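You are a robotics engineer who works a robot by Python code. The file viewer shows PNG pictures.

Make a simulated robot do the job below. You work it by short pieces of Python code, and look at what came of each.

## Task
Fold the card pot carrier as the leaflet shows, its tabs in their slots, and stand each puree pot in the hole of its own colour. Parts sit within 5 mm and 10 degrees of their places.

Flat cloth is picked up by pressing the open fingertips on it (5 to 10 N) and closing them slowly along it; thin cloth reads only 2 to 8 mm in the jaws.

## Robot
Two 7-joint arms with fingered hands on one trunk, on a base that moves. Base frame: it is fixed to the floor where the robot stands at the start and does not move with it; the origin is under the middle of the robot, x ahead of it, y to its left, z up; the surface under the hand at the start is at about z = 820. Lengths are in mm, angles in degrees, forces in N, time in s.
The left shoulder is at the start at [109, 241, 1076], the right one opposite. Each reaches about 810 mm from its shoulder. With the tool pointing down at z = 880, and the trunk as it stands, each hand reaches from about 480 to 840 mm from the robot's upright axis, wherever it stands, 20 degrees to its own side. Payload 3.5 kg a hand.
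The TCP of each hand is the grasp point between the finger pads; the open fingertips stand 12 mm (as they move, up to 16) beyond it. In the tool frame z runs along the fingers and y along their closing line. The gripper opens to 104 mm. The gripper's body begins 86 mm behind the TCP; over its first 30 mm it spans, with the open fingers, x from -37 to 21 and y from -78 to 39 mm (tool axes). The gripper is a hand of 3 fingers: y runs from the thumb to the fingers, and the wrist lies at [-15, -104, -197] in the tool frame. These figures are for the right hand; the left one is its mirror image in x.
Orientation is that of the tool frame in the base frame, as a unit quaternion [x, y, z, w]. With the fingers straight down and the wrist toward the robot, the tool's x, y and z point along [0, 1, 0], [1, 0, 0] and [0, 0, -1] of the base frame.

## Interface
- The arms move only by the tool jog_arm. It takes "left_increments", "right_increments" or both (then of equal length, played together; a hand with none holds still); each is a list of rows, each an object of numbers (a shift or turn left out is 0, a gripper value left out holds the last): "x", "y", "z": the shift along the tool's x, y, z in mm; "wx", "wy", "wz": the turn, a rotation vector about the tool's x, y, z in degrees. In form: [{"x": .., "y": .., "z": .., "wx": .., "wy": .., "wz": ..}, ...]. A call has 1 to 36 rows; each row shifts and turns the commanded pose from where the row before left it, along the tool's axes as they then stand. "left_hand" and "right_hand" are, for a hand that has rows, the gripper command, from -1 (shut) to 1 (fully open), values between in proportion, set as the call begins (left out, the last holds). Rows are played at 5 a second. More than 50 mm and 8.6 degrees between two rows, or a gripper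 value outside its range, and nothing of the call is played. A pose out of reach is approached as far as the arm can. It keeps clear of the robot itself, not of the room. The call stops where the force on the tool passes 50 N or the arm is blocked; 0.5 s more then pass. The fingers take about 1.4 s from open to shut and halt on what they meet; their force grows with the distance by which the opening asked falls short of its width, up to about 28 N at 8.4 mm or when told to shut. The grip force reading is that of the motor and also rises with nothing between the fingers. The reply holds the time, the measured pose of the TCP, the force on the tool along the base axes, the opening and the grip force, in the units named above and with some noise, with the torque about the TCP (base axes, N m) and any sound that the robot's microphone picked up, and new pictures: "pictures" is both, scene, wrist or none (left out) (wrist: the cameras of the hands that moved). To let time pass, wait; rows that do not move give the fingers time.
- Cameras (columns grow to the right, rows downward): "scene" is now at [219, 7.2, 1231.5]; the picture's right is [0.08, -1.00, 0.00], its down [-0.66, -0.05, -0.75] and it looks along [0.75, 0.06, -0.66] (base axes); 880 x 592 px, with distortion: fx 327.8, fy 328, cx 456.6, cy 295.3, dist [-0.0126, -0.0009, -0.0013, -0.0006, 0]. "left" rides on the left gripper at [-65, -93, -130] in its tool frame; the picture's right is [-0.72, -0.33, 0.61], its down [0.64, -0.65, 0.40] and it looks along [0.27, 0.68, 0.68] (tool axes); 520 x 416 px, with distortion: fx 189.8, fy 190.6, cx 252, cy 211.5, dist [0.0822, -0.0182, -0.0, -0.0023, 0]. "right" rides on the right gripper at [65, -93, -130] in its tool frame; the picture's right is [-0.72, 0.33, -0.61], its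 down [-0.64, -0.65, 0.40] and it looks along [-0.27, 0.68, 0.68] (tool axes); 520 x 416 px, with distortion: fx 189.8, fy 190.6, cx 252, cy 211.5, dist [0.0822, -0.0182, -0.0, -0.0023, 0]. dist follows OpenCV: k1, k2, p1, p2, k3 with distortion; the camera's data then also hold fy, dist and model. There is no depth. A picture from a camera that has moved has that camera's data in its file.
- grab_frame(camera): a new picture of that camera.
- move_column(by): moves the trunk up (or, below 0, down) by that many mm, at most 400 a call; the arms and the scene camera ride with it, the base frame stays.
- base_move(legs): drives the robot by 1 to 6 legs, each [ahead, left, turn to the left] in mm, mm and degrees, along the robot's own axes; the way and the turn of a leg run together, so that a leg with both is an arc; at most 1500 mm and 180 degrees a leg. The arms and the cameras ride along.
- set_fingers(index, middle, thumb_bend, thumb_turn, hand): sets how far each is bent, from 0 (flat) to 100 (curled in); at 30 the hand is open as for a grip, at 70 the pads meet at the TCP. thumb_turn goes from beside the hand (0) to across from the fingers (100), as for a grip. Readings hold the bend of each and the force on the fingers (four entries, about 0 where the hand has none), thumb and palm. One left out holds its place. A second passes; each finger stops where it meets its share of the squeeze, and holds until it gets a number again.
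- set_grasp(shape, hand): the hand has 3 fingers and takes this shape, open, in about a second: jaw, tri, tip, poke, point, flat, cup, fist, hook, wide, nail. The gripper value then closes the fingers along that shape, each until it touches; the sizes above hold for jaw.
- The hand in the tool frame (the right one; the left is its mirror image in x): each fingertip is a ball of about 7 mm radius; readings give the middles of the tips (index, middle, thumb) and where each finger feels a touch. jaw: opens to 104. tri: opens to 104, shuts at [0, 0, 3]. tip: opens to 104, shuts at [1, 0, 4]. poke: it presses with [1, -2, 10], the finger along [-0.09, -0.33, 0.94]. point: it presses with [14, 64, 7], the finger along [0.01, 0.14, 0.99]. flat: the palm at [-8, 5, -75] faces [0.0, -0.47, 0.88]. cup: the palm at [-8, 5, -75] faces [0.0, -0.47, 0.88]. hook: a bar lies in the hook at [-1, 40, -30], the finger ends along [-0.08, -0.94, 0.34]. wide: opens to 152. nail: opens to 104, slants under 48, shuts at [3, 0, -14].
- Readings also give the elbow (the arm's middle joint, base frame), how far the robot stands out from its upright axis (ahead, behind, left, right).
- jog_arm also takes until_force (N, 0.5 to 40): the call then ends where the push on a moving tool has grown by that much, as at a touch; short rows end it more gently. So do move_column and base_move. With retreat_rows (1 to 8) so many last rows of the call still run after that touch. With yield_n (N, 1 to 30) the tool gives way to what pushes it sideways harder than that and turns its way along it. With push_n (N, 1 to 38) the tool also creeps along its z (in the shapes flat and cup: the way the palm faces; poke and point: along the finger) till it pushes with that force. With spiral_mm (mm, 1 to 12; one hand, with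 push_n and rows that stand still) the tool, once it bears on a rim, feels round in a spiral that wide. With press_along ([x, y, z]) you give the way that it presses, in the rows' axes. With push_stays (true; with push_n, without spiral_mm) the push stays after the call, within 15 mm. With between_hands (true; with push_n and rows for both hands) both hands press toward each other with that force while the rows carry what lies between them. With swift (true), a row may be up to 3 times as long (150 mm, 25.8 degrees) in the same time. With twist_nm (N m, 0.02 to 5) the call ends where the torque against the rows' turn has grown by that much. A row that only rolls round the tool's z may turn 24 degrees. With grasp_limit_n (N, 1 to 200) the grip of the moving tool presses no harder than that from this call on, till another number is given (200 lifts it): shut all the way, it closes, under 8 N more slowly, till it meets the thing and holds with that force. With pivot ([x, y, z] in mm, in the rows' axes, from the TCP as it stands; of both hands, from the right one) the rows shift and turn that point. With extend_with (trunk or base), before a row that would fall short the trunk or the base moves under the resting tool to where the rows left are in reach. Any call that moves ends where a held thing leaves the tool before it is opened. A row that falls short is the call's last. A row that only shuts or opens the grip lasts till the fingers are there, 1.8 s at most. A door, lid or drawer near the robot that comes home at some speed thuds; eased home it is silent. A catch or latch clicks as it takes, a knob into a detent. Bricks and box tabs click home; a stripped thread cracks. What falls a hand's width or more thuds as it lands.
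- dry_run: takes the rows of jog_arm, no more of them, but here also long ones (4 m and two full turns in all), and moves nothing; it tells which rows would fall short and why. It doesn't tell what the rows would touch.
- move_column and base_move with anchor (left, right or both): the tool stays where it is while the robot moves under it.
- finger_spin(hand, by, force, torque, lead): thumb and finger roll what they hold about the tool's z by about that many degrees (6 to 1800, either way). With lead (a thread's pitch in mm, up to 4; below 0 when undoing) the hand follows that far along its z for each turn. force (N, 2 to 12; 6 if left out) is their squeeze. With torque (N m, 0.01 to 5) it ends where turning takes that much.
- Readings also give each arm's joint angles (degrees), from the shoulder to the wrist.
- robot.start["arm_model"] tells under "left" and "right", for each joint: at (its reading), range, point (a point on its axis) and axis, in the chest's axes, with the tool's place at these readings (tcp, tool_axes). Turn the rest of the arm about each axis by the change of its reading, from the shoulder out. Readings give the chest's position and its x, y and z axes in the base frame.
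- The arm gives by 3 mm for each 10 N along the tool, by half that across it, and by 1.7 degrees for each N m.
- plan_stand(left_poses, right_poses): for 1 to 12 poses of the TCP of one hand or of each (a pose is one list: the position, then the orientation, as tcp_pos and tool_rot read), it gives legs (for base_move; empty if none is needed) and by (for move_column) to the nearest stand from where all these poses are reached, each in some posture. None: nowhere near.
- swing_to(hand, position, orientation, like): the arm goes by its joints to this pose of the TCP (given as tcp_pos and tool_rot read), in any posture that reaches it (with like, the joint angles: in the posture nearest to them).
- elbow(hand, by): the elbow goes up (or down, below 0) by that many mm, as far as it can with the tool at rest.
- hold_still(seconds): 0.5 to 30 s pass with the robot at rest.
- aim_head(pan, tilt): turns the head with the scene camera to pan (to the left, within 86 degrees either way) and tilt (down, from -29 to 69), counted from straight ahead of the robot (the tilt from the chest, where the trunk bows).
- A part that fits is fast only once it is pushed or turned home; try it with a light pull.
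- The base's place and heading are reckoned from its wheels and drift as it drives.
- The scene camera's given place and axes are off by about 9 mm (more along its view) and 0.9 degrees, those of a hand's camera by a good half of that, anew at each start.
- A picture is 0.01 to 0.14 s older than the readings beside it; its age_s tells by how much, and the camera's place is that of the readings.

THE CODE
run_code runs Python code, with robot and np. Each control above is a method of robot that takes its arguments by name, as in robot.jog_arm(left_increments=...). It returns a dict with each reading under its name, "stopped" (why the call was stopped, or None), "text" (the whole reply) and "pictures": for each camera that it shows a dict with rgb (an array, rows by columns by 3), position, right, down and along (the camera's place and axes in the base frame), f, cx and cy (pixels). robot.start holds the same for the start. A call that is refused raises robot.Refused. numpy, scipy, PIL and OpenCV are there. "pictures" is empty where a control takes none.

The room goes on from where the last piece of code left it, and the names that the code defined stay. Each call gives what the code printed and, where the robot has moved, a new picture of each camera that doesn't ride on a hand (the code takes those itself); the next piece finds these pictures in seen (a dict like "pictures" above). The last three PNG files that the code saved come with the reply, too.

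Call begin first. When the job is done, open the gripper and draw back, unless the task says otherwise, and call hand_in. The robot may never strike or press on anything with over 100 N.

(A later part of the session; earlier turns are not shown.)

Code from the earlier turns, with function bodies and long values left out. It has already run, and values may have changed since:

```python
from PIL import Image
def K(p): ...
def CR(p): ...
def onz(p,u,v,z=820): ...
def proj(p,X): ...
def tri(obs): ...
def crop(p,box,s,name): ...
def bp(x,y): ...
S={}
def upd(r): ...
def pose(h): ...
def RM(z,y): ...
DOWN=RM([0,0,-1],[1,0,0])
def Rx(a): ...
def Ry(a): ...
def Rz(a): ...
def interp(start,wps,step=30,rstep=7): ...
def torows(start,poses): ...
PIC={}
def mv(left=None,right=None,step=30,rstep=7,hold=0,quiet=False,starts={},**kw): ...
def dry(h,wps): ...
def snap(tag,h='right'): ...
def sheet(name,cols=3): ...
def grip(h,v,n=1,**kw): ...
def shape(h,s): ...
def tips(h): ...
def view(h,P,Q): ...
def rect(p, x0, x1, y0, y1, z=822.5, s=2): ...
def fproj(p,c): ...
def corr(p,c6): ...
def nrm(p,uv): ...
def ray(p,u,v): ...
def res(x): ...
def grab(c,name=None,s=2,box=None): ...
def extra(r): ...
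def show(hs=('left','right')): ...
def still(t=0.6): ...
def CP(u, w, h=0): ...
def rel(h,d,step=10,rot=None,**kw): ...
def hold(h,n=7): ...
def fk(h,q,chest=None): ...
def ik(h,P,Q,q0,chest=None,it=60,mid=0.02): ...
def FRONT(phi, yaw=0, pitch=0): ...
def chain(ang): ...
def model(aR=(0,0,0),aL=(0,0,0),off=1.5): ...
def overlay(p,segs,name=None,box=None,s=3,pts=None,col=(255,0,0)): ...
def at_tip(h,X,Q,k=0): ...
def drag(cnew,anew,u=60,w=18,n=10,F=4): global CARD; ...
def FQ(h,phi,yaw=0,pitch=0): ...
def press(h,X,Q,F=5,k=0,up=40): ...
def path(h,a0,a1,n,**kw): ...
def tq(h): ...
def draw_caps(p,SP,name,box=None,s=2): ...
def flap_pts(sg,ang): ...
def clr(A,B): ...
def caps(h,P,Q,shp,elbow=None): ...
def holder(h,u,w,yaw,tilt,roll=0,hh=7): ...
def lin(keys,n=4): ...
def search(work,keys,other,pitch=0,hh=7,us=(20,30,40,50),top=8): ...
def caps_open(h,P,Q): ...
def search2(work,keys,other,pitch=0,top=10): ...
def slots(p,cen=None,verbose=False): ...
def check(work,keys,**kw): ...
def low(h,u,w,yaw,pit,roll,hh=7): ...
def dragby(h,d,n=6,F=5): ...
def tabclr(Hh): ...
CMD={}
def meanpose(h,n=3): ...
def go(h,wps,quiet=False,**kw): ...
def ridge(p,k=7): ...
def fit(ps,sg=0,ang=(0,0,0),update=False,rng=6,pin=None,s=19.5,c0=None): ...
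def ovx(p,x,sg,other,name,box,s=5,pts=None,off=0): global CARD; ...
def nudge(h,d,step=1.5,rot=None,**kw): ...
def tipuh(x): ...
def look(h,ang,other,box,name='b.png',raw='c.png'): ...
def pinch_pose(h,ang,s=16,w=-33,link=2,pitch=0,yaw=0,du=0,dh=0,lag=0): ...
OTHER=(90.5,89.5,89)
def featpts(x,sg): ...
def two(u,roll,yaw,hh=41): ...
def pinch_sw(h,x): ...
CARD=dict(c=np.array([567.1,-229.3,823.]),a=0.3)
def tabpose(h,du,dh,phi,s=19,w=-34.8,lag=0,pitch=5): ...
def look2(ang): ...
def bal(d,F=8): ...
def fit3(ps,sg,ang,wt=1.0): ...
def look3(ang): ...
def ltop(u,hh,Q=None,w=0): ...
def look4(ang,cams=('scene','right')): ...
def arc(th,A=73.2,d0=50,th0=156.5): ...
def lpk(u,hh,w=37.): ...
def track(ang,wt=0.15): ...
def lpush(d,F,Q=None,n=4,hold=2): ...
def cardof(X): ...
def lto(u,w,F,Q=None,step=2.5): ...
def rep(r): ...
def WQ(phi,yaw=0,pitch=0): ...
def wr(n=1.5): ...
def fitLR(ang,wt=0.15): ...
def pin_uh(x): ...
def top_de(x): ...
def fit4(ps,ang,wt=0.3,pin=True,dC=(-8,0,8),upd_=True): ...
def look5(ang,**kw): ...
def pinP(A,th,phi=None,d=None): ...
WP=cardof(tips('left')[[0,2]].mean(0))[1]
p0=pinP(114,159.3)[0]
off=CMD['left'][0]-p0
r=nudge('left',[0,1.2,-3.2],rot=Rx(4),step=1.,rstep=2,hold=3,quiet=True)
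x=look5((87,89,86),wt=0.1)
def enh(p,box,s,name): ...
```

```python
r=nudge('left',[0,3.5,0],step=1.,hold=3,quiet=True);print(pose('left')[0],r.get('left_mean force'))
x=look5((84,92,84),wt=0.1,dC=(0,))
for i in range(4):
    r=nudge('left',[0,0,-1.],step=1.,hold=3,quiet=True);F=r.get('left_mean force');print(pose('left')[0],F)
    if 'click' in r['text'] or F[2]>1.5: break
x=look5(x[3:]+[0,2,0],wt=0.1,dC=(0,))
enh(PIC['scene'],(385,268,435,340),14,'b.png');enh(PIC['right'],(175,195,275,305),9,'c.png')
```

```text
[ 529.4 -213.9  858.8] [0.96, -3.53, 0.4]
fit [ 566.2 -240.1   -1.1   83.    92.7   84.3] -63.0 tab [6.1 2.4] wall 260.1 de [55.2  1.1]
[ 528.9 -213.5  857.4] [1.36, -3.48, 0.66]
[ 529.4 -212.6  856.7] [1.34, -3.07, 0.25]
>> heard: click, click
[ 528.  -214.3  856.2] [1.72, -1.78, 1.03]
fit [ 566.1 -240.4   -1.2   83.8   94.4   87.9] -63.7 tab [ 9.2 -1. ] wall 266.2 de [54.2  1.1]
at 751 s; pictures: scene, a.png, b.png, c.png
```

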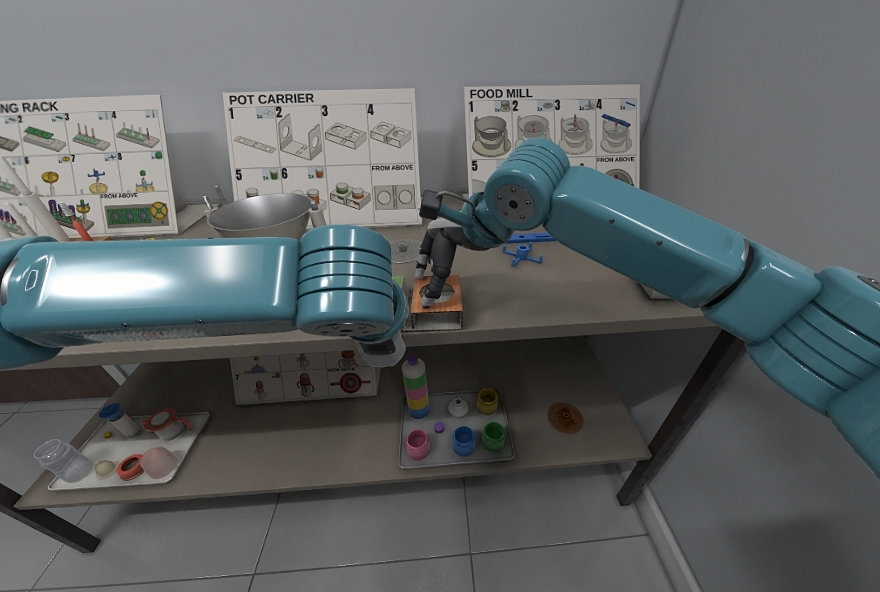

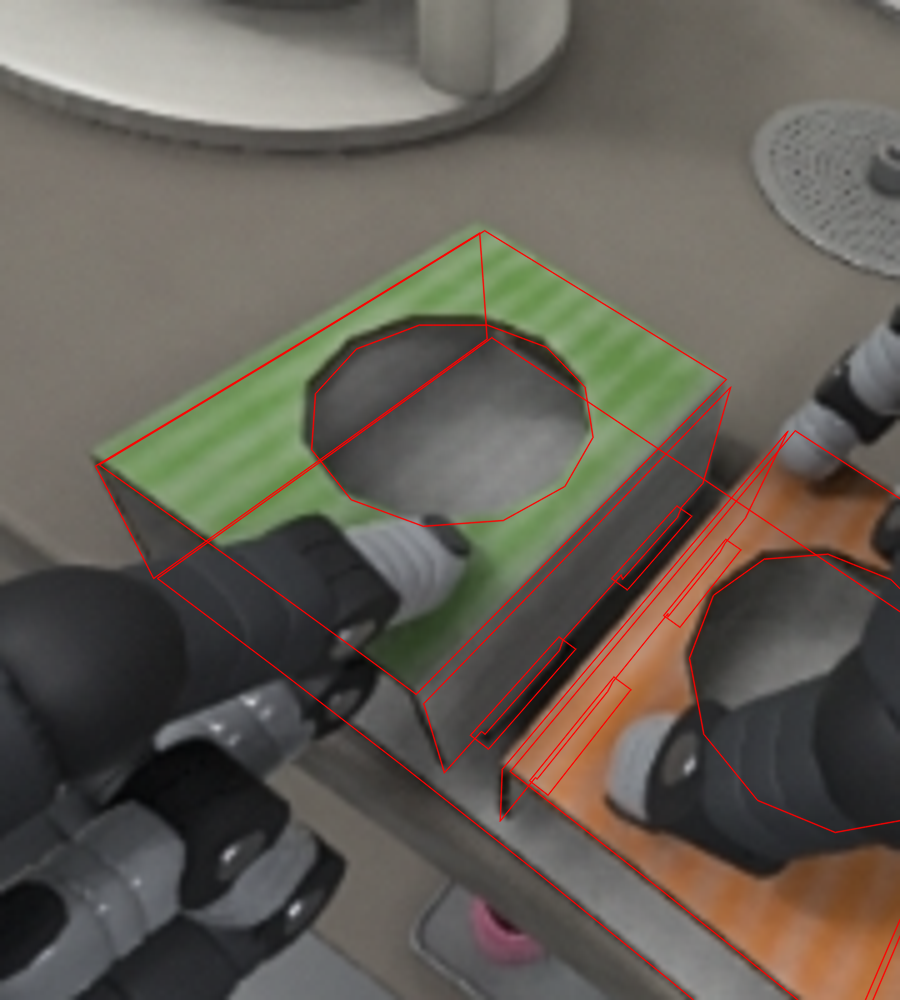

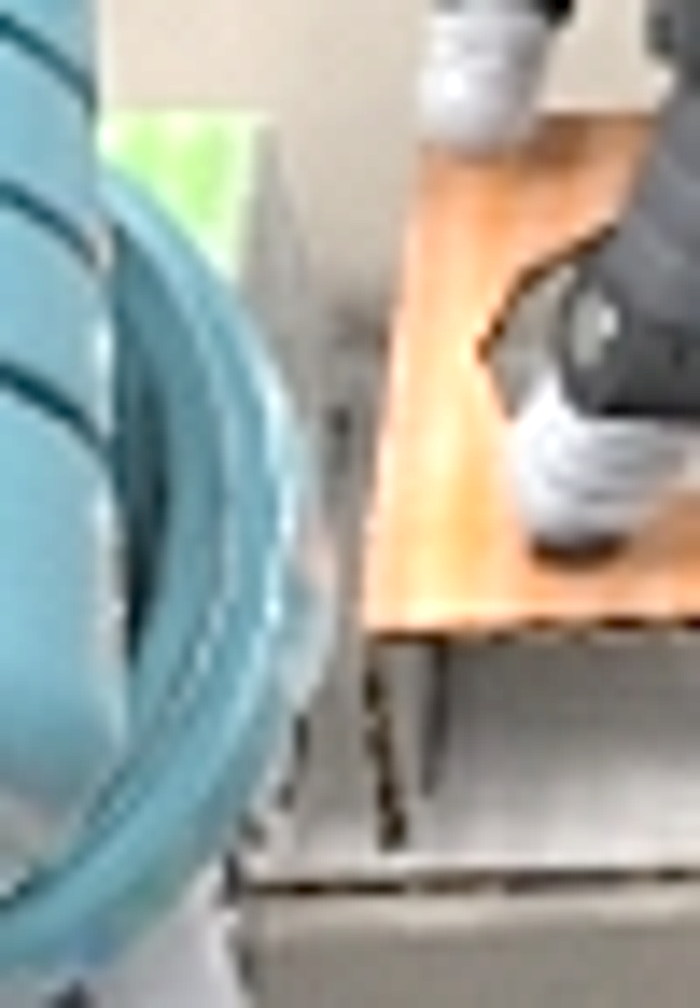

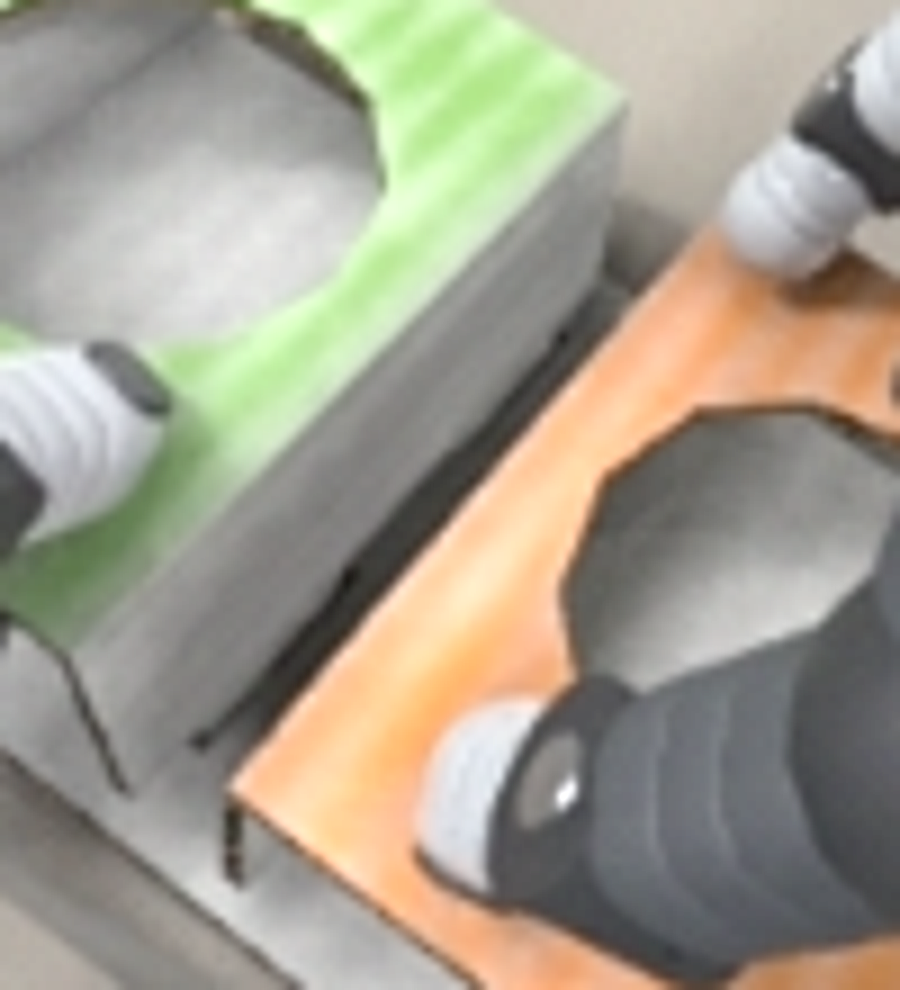

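```python
for i in range(4):
    r=nudge('left',[0,-1.2,-0.1],step=0.6,hold=3,quiet=True);F=r.get('left_mean force');print(pose('left')[0],F)
    x=look5(x[3:]+[1,-1,0.5],wt=0.1,dC=(0,))
    if F[1]>4 or x[3]>89.5: break
enh(PIC['scene'],(385,268,435,340),14,'b.png');enh(PIC['right'],(175,195,275,305),9,'c.png')
```

```text
[ 528.8 -213.5  854.7] [2.29, -0.72, 3.0]
fit [ 566.2 -240.4   -1.4   80.2   98.9   81. ] -67.3 tab [ 7.6 -1.9] wall 260.1 de [55.4  0.7]
[ 527.8 -213.2  854.3] [0.04, 3.05, 0.76]
fit [ 565.3 -239.8   -1.4   81.3   98.8   81. ] -65.3 tab [ 7.6 -3.1] wall 261.1 de [55.1  0.4]
[ 528.5 -214.4  853.8] [-0.6, 3.26, 0.06]
fit [ 565.3 -239.8   -1.2   81.2   99.4   80.1] -67.9 tab [ 7.4 -3.7] wall 260.7 de [56.2  0.4]
[ 528.3 -214.8  853.7] [-0.46, 4.4, 0.09]
fit [ 565.5 -239.3   -0.6   83.2   98.4   78.6] -60.7 tab [ 5.9 -4.7] wall 260.2 de [55.9  0.8]
at 757 s; pictures: scene, a.png, b.png, c.png
```

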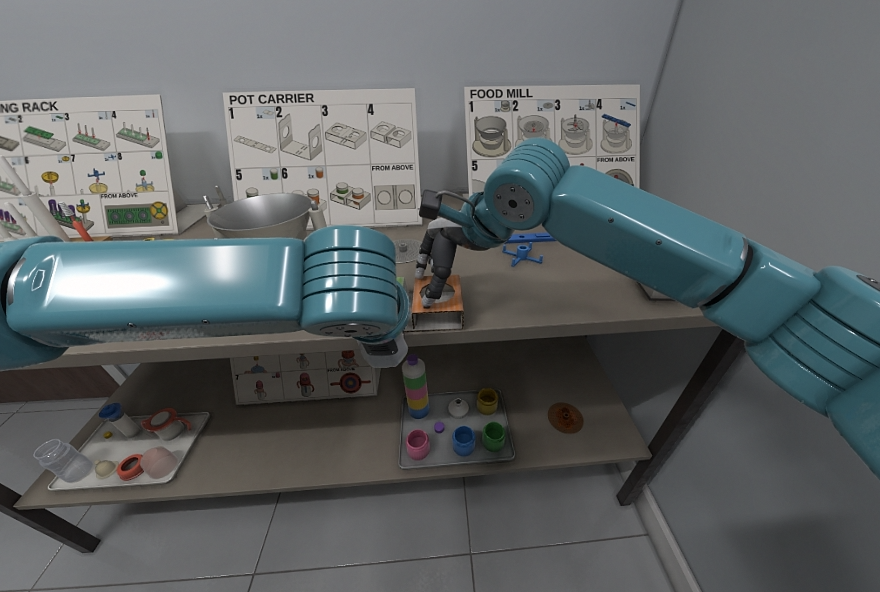

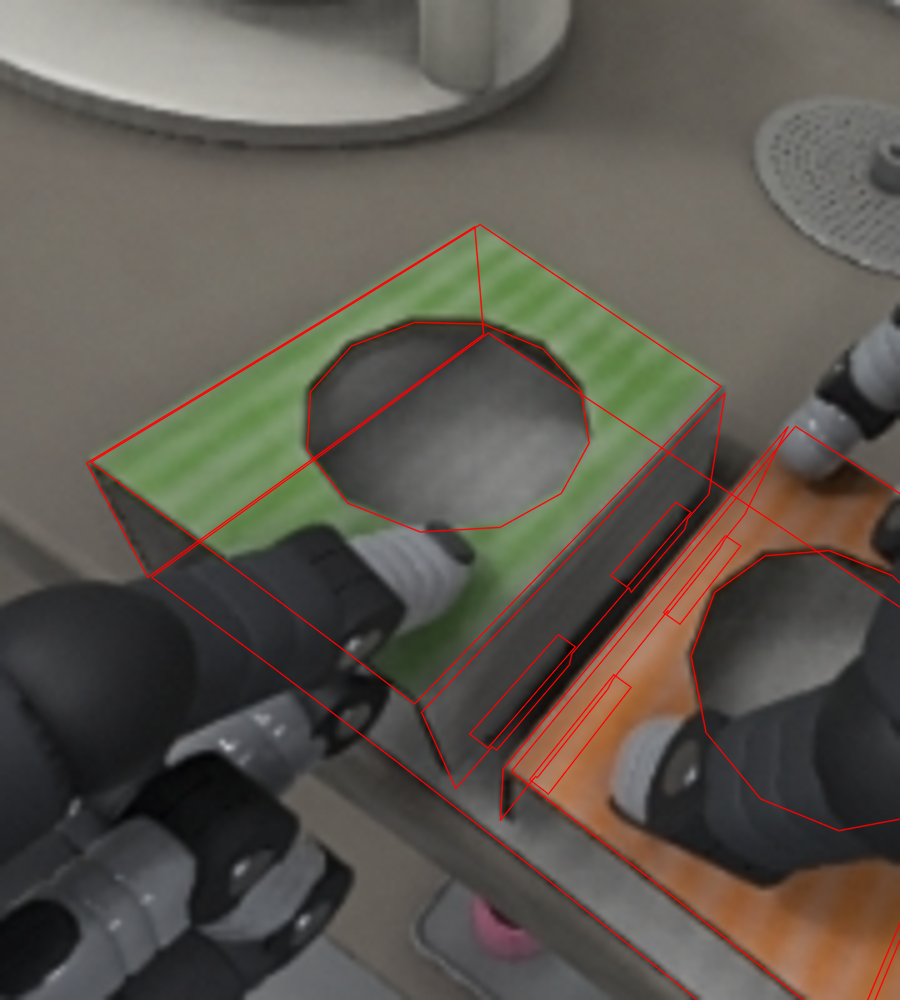

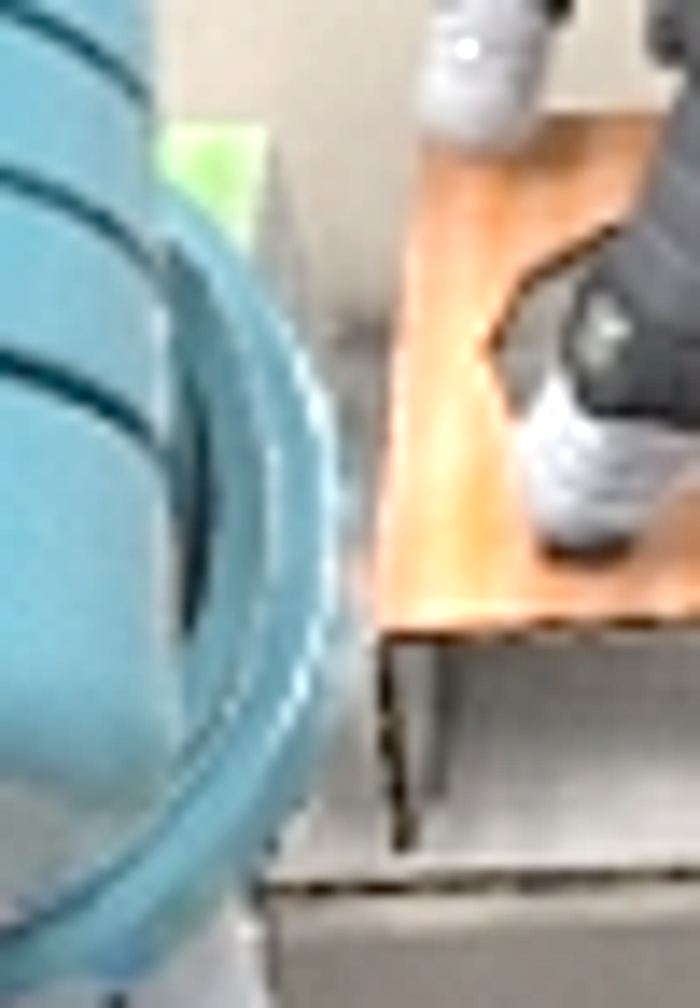

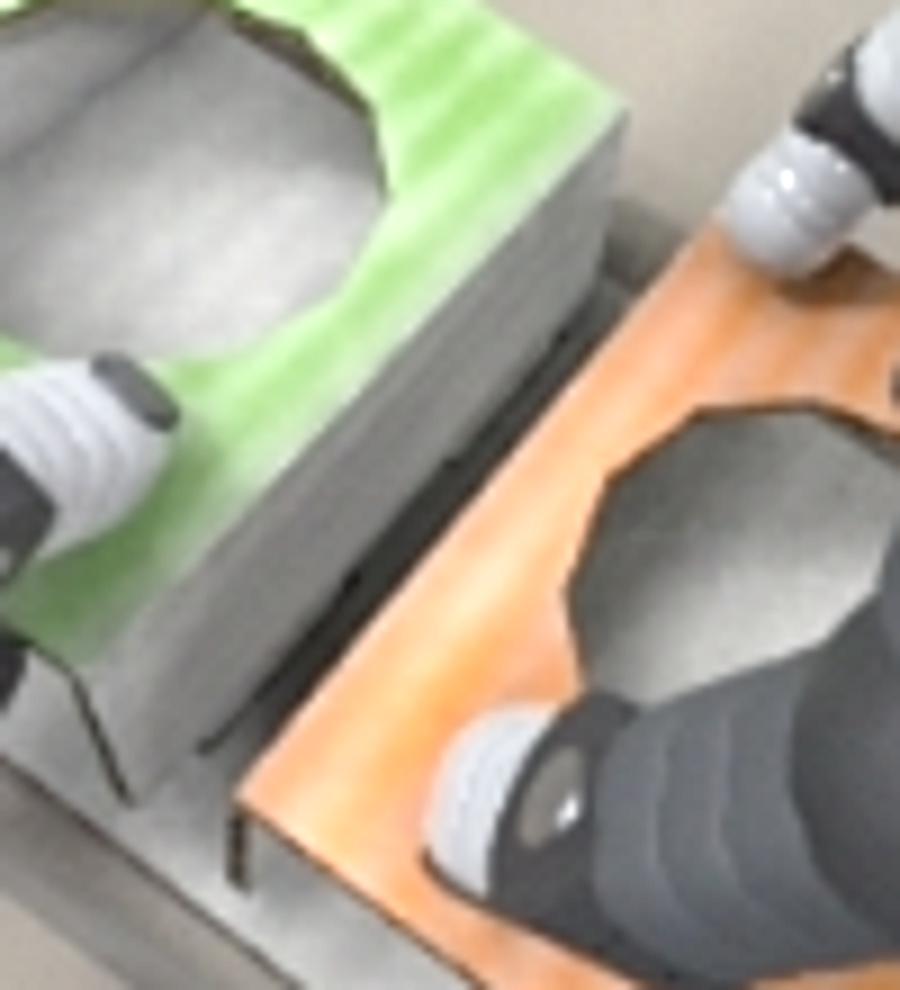

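```python
r=nudge('left',[0,2,0],step=1,hold=2,quiet=True);print(r.get('left_mean force'))
bal(0,16)
for i in range(6):
    r=nudge('left',[0,0.15,0.9],step=0.45,hold=2,quiet=True);F=r.get('left_mean force');print(pose('left')[0],F)
    if F[2]<-9: break
x=look5((81,95,84),wt=0.1,dC=(0,))
```

```text
[0.02, 2.8, -0.26]
[7.0, 0.1, 0.0, 0.1, 7.6, 0.0] [0.0, -4.0, 15.3]
[ 528.4 -214.4  853.9] [0.35, 2.69, -0.56]
[ 528.2 -214.3  854.1] [1.6, 1.36, -1.72]
[ 528.1 -214.3  857.1] [-0.65, 1.96, -4.23]
[ 528.1 -214.1  857.3] [-0.31, 1.63, -4.19]
[ 527.8 -214.8  860.3] [2.48, 1.04, -0.23]
[ 528.7 -214.6  859.4] [1.13, 1.24, -0.07]
fit [ 564.8 -240.6   -0.3   86.2   90.1   85.4] -63.0 tab [5.1 1.9] wall 261.6 de [53.9  1. ]
at 767 s; pictures: scene, a.png, b.png, c.png
```

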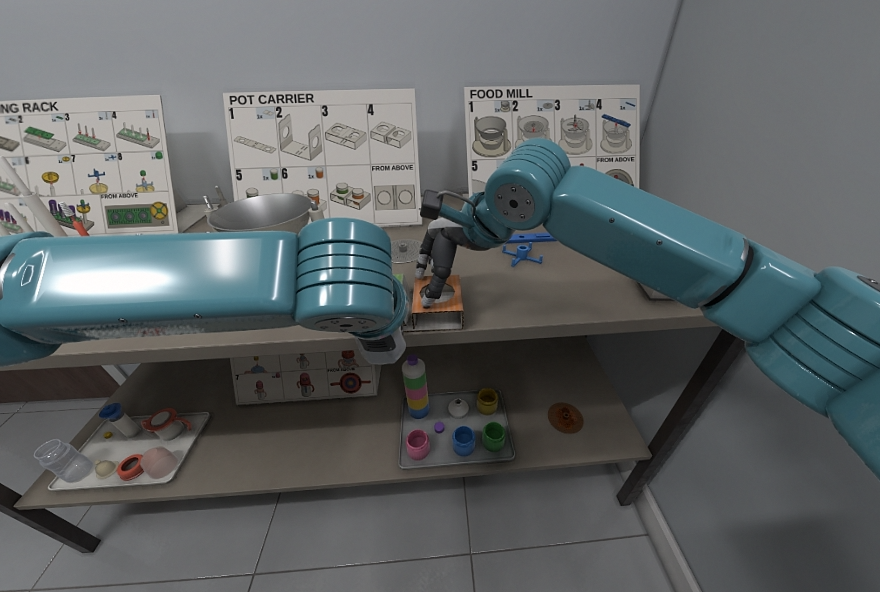

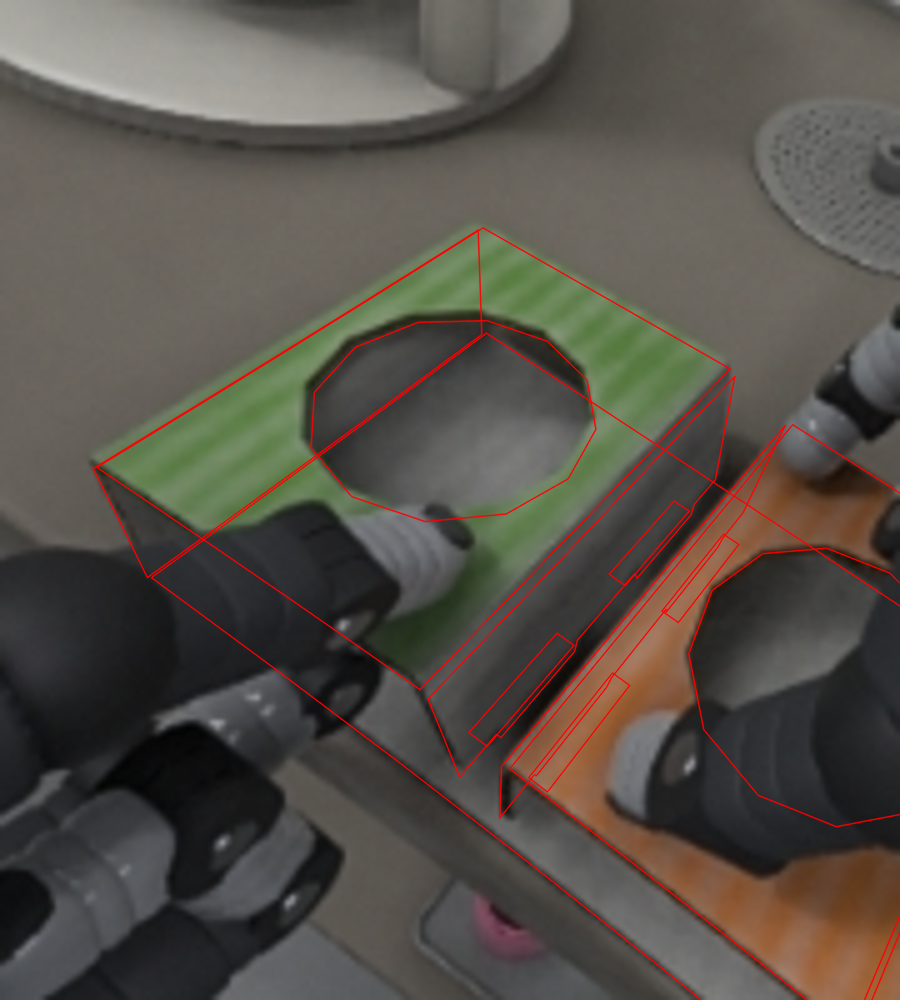

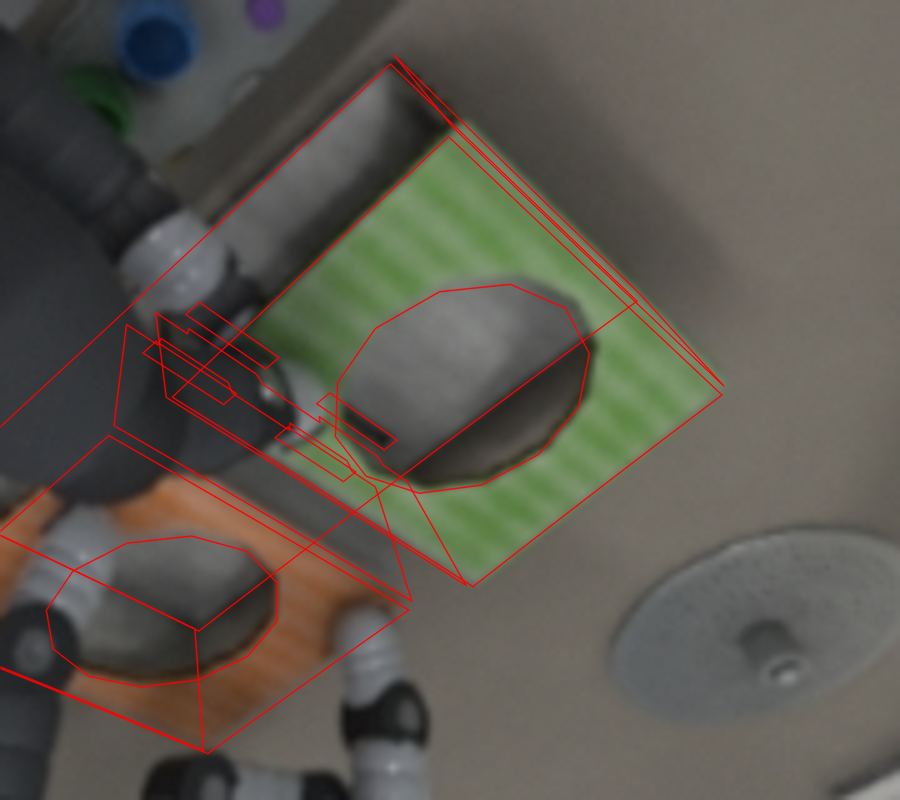

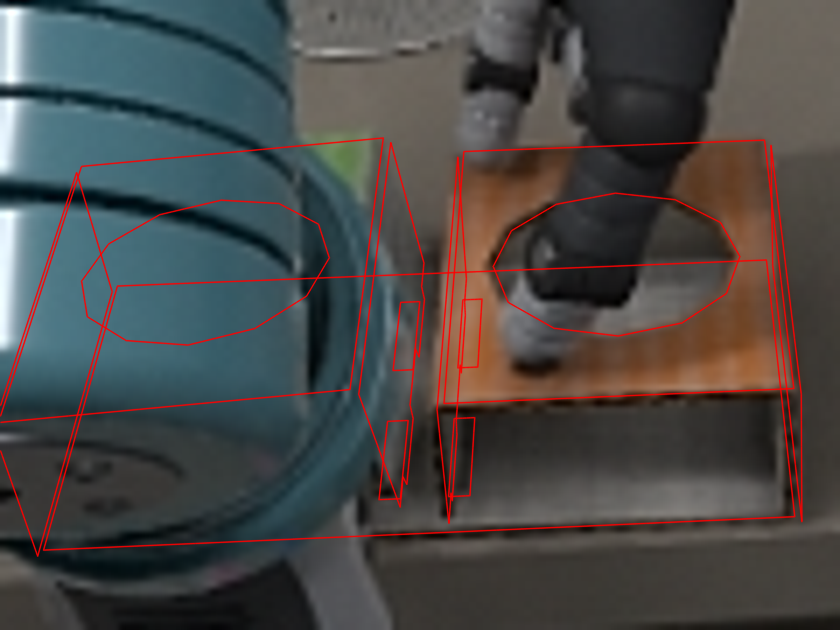

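```python
DP=55.;WP=cardof(tips('left')[[0,2]].mean(0))[1]
off=CMD['left'][0]-pinP(85,176.3,phi=178)[0];print(off)
for A,th in ((83,168),(81,159),(80,150)):
    P,Q=pinP(A,th);r=go('left',[(P+[off[0],0,0],Q)],step=2.5,rstep=3,hold=3,quiet=True);print(A,th,pose('left')[0],r.get('left_mean force'))
x=look5((80,70,84),wt=0.1,dC=(0,))
r=nudge('left',[0,0,0.01],hold=5,left_hand=17/52-1,quiet=True);print(S['left_finger forces'],r.get('left_mean force'))
r=nudge('left',[-32,3,3],step=4,hold=1,until_force=3)
bal(0,8)
x=look5(x[3:],wt=0.1,pin=False)
```

```text
[ 3.1  0.8 -2.4]
83 168 [ 528.3 -212.9  869.6] [0.55, 1.68, -0.68]
81 159 [ 527.9 -213.1  878.2] [2.69, 2.42, -1.47]
80 150 [ 527.7 -207.9  885.6] [0.67, 0.09, -0.98]
fit [ 566.  -240.1   -0.5   85.3   62.    81.3] -79.5 tab [-1.9 43.3] wall 228.6 de [56.8  0.1]
[0.0, 0.0, 0.1, 0.0, 0.0, 0.0] [-0.13, -0.2, -0.17]
left p [ 495.2 -204.7  889.2] z [0.96, -0.14, -0.26] y [-0.3, -0.46, -0.84] F [-0.2, 0.2, -1.2] w 19.6 ff [0.0, 0.0, 0.1, 0.0, 0.0, 0.0] q [114, 38, -83, 122, 61, -68, -81] elb [285, 132, 1001]
   err [-4.6 -1.3  2.3]
[6.3, 0.0, 0.0, 0.0, 1.5, 0.0] [-1.0, -0.2, 7.8]
fit [ 565.2 -239.7   -0.6   86.4   64.7   81.9] -83.9 tab [-2.7 37.8] wall 232.9 de [55.9  6.7]
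at 778 s; pictures: scene, a.png, b.png, c.png
```

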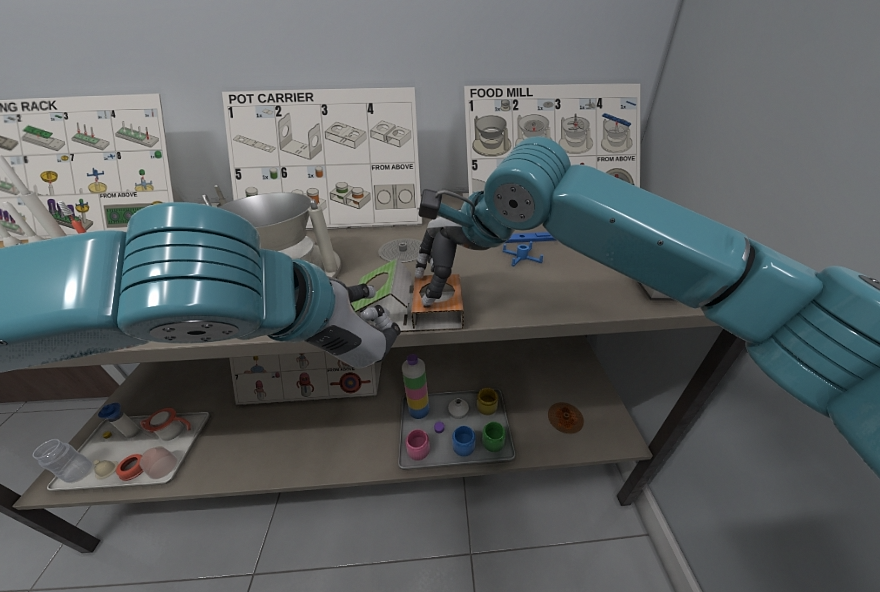

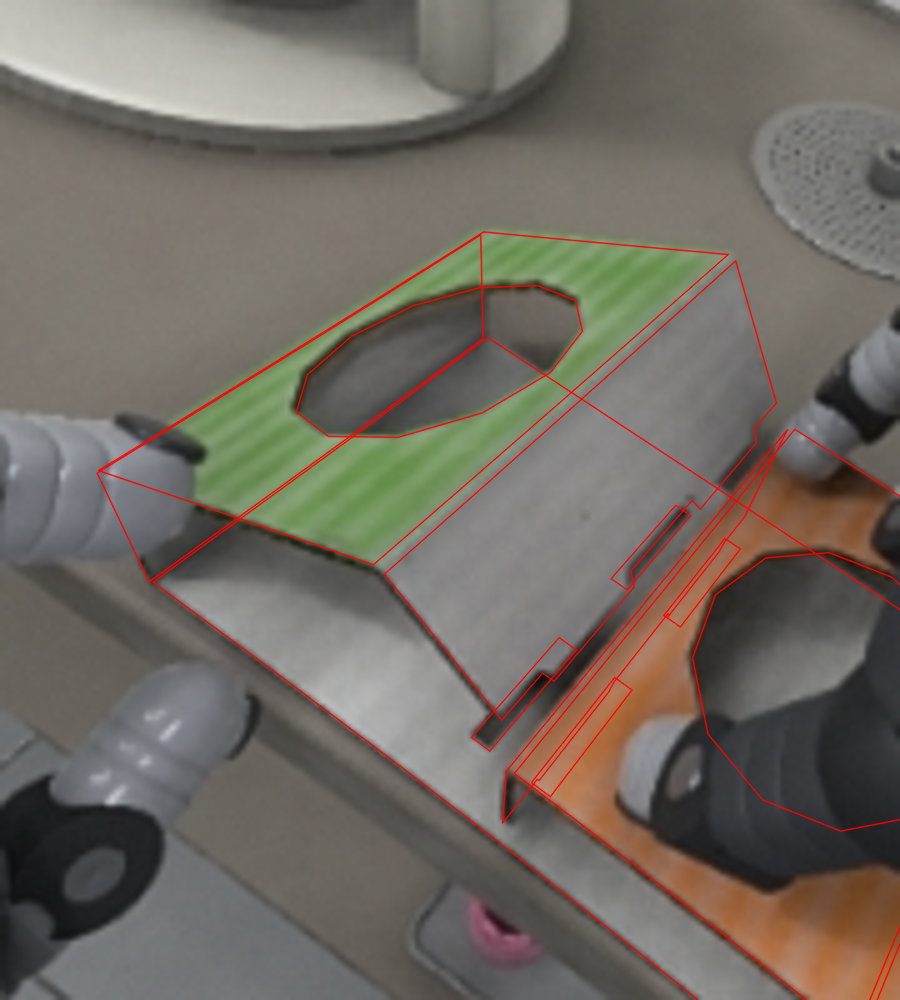

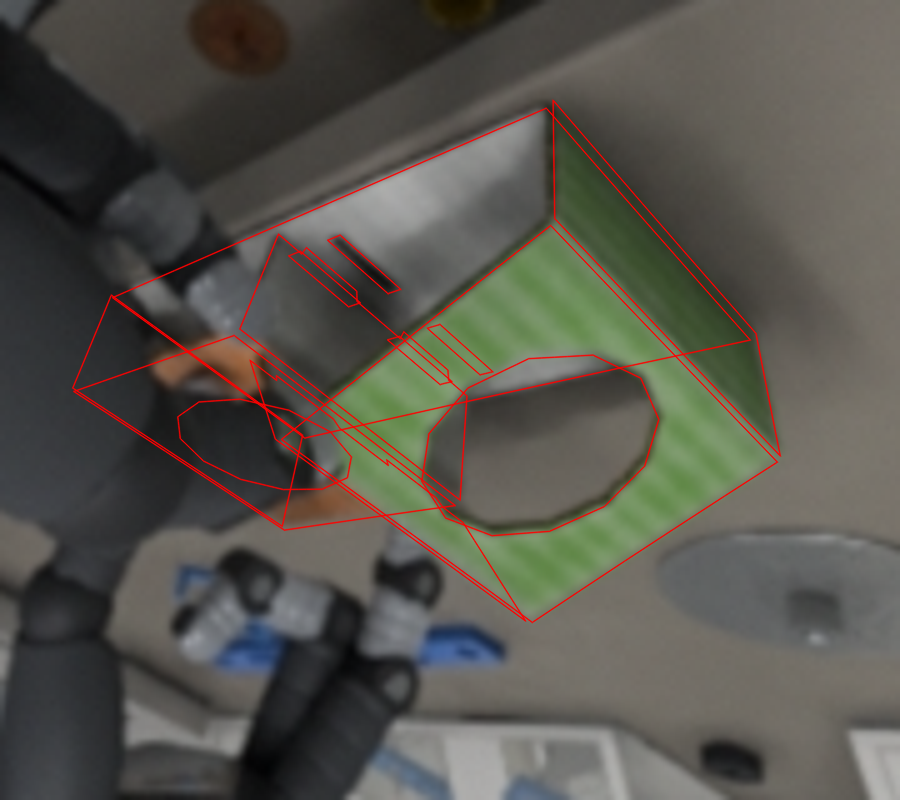

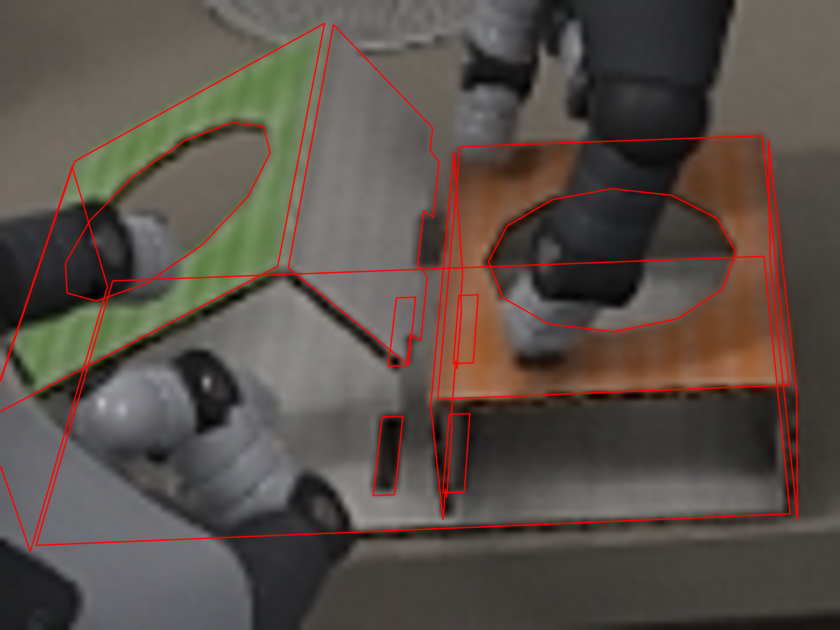

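```python
CMD.clear()
rel('right',[0,0,10],step=4,hold=1,quiet=True)
Q=Rz(10)*Rx(27)*DOWN;P=CP(50,0.5,52)-Q.apply(np.array(S['right_fingertips'])[[0,2]].mean(0))
mv(right=[(P,Q)],step=8,hold=2,quiet=True)
rel('right',[0,0,-12],step=1.5,until_force=2.5,quiet=True);bal(0.4,8)
print([cardof(t) for t in tips('right')[[0,2]]])
def XQ(phi,p,yaw=0): return Rz(CARD['a']+yaw)*Rx(phi-90)*Ry(p)*Rx(90)*RM([1,0,0],[0,0,1])
CRt=caps('right',*pose('right'),'tip',S['right_elbow'])
for p_ in (20,35,50,60):
    Q=XQ(75,p_);P=CP(-42.2,-25,38.9)-Q.apply([0,0,3]);wp=[(np.array([490,-170,915.]),WQ(125,-8,20)),(P-70*Q.apply([0,0,1]),Q),(P,Q)]
    r=robot.dry_run(left_increments=torows(pose('left'),interp(pose('left'),wp,200,40)));print(p_,r['text'][:200].split('\n')[0],np.round(P+Q.apply([15,-104,-197])))
    try: print(np.round(ik('left',P,Q,np.array(S['left_joint angles']))[0] if isinstance(ik('left',P,Q,np.array(S['left_joint angles'])),tuple) else ik('left',P,Q,np.array(S['left_joint angles']))))
    except Exception as e: print(e)
    C=caps('left',P,Q,'tip');print('RH',clr(C,CRt),'mill',np.round((np.hypot(C[:,0]-690,C[:,1])-C[:,3]-105).min()),'table',round((np.hypot(np.maximum(515-C[:,0],0),np.maximum(C[:,2]-823,0))-C[:,3]).min()))
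```

```text
>> stopped in row 8 (right hand): the force on the tool changed by as much as was asked; the commanded pose now lies on the row's line, as far along as the tool got
[2.6, 0.0, 0.0, 0.0, 5.9, 0.0] [0.5, -0.4, 9.1]
[array([-44. ,  36.2,  42.5]), array([-58.8, -36.5,  43.2])]
20 every row is in reach [359. -74. 915.]
[ 70.  43. -55. 120.  21. -32. -22.]
RH 71 mill 129.0 table 29
35 every row is in reach [387. -62. 958.]
[ 84.  46. -63. 115.  49. -34. -29.]
RH 72 mill 129.0 table 29
50 every row is in reach [425. -54. 992.]
[ 93.  44. -65. 105.  78. -41. -41.]
RH 71 mill 110.0 table 29
60 every row is in reach [ 455.  -49. 1010.]
[ 96.  41. -65.  97.  93. -48. -48.]
RH 70 mill 80.0 table 29
at 784 s; pictures: scene
```

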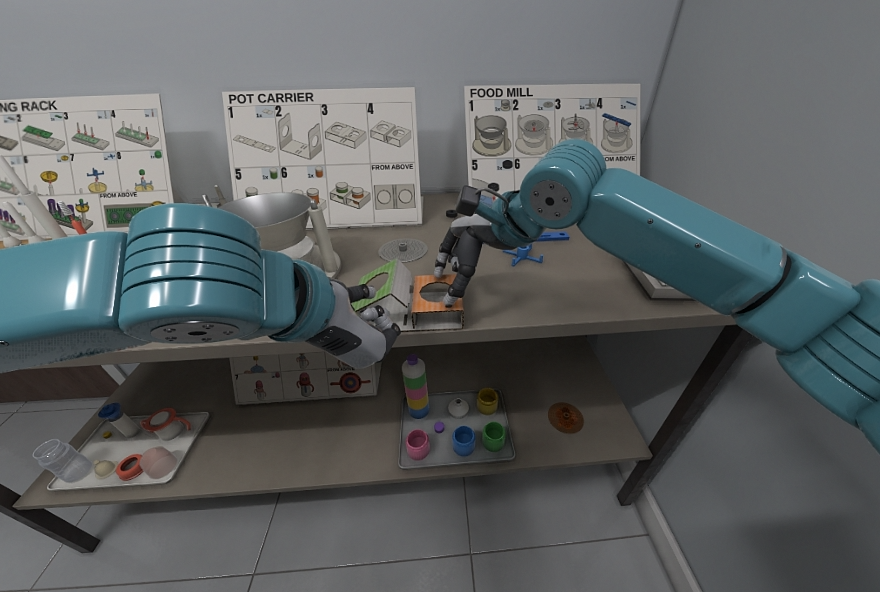

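```python
QX=XQ(72,35)
wp=[(np.array([485,-180,915.]),WQ(125,-8,20)),(CP(-42,-28,41)-75*QX.apply([0,0,1]),QX)]
mv(left=wp,step=15,rstep=7,hold=1)
shape('left','jaw');grip('left',95/52-1,5,grasp_limit_n=12);still();FTs=np.array(S['left_fingertips']);print(FTs,S['left_bend'])
x=look5(x[3:],wt=0.1,pin=False,dC=(0,))
PX=CP(-93,-27,25)-QX.apply(FTs[2]);print([cardof(PX+QX.apply(f)) for f in FTs])
CMD.clear();go('left',[(PX-40*QX.apply([0,0,1]),QX)],step=8,hold=3);print([cardof(t) for t in tips('left')])
x=look5(x[3:],wt=0.1,pin=False,dC=(0,))
```

```text
left p [ 476.3 -182.2  905.7] z [0.81, -0.19, -0.55] y [-0.01, -0.95, 0.31] F [-0.3, 0.4, 0.9] w 19.6 ff [0.0, 0.0, 0.0, 0.1, 0.0, 0.0] q [85, 55, -59, 130, 48, -38, -17] elb [208, 200, 912]
meanF L [0.11, 0.15, 0.03] R [0.9, -1.18, 7.55] touch None [[-4.5, 39.1, 10.7], None, [-3.2, -40.7, 10.3]]
[[ -5.7  54.4   4.3]
 [ 10.3  54.8   4.3]
 [ -0.1 -55.    3.2]] [34.0, 33.0, 35.0, 98.0]
fit [ 565.4 -239.7   -0.9   85.7   66.6   79.3] -96.1 tab [-3.7 36.9] wall 231.6 de [43.5 28.9]
[array([-12.7, -28.7,  53.8]), array([ -8.9, -19.5,  66.4]), array([ 93., -27.,  25.])]
left p [ 503.5 -189.8  888.1] z [0.81, -0.19, -0.55] y [-0.01, -0.95, 0.31] F [-0.1, -0.2, 1.5] w 92.5 ff [0.0, 0.0, 0.0, 0.1, 0.1, 0.0] q [84, 51, -61, 124, 47, -35, -20] elb [225, 187, 905]
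   err [-0.6  0.8 -0.5]
[array([ -5. , -62.1,  75.3]), array([ -1.2, -52.9,  87.9]), array([100.6, -60.3,  46.1])]
fit [ 566.1 -239.6   -1.1   82.9   68.9   78. ] -98.6 tab [-2.6 38. ] wall 229.8 de [43.5  8.9]
at 794 s; pictures: scene, a.png, b.png, c.png
```

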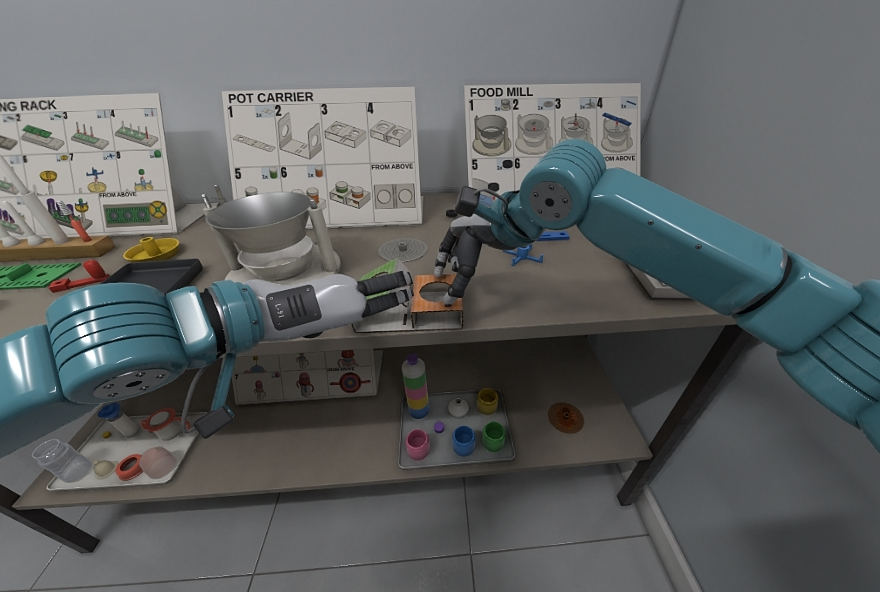

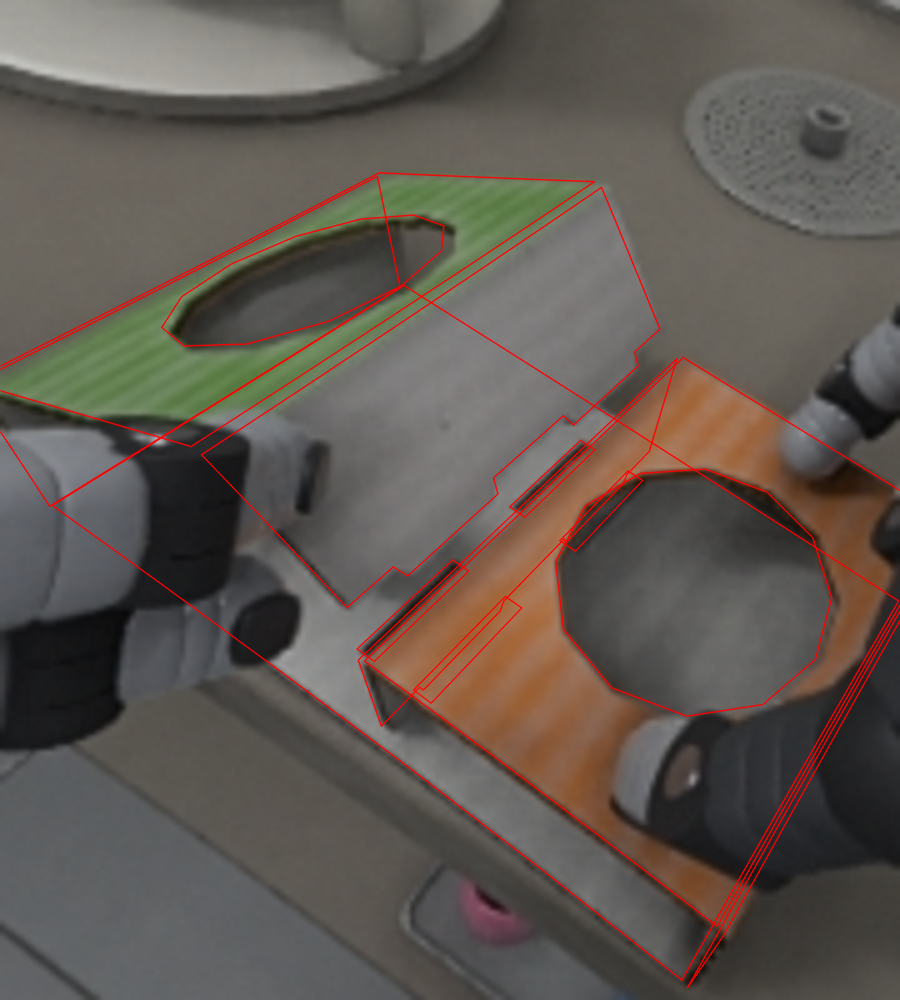

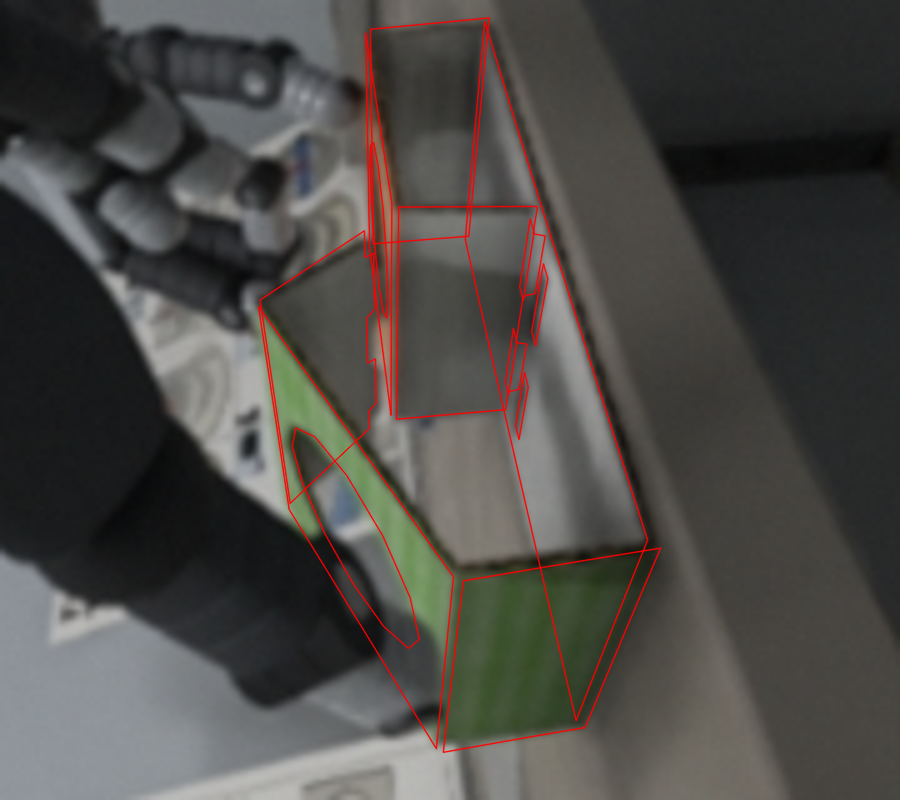

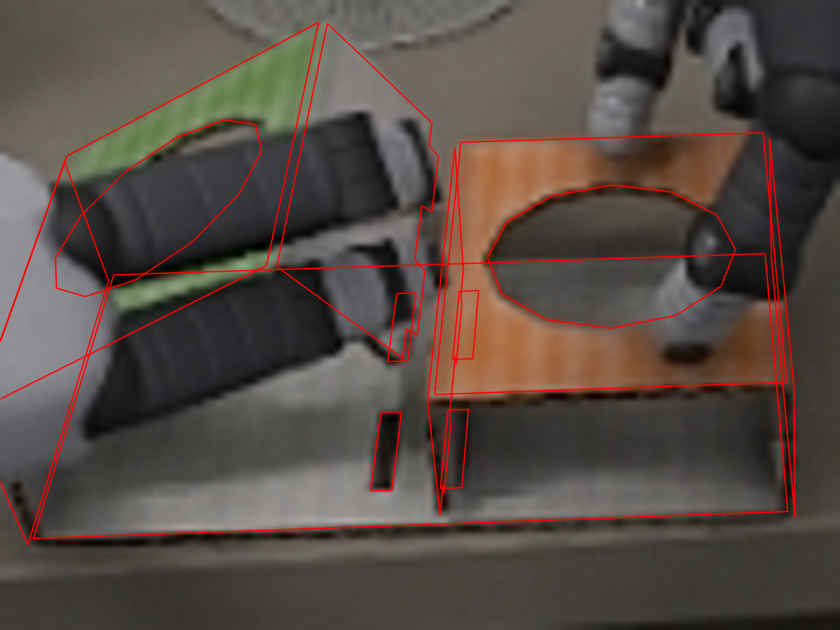

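```python
CARD['c']=np.array([565.4,-239.7,823]);CARD['a']=-0.8
PX=CP(-93.5,-31,25)-QX.apply(FTs[2])
r=go('left',[(PX,QX)],step=3,hold=2,until_force=2.5);print([cardof(t) for t in tips('left')])
for i in range(5):
    r=nudge('left',[0,-1.5,0],step=0.75,hold=2,quiet=True);print(cardof(tips('left')[2]),S['left_finger forces'],r.get('left_mean force'))
    if S['left_finger forces'][4]>0.4: break
def look6(ang,**kw):
    ps=[grab('right'),grab('left'),grab('scene')];x=fit4(ps,ang,pin=False,**kw)
    ovx(ps[0],x,-1,OTHER,'a.png',(90,130,270,330),5,off=-1.5);ovx(ps[1],x,-1,OTHER,'b.png',(180,130,360,330),5,off=-1.5);ovx(ps[2],x,-1,OTHER,'c.png',(350,255,470,345),7,off=-1.5);return x
x=look6((86,65,80),wt=0.3,dC=(0,))
```

```text
left p [ 532.2 -199.8  866.5] z [0.82, -0.19, -0.55] y [-0.01, -0.95, 0.31] F [-1.4, -0.1, -0.7] w 92.5 ff [0.1, 0.1, 0.1, 0.1, 0.0, 0.0] q [84, 47, -63, 116, 47, -32, -24] elb [238, 170, 896]
   err [-0.4 -2.3 -0.3]
[array([-14.5, -33.4,  53.3]), array([-10.9, -24.2,  65.9]), array([ 91.2, -31.3,  24.9])]
[ 91.3 -31.3  25. ] [0.0, 0.0, 0.0, 0.1, 0.0, 0.0] [-0.09, 0.12, 0.16]
[ 88.6 -32.   26. ] [0.1, 0.1, 0.0, 0.0, 0.4, 0.1] [0.45, 0.4, 0.15]
[ 90.9 -33.9  25.6] [0.0, 0.1, 0.1, 0.1, 2.2, 0.0] [-0.61, 0.96, 0.58]
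fit [ 565.8 -239.6   -1.2   83.3   68.6   82.1] -84.6 tab [-0.9 36.3] wall 234.0 de [ 43.4 -14.8]
at 800 s; pictures: scene, a.png, b.png, c.png
```

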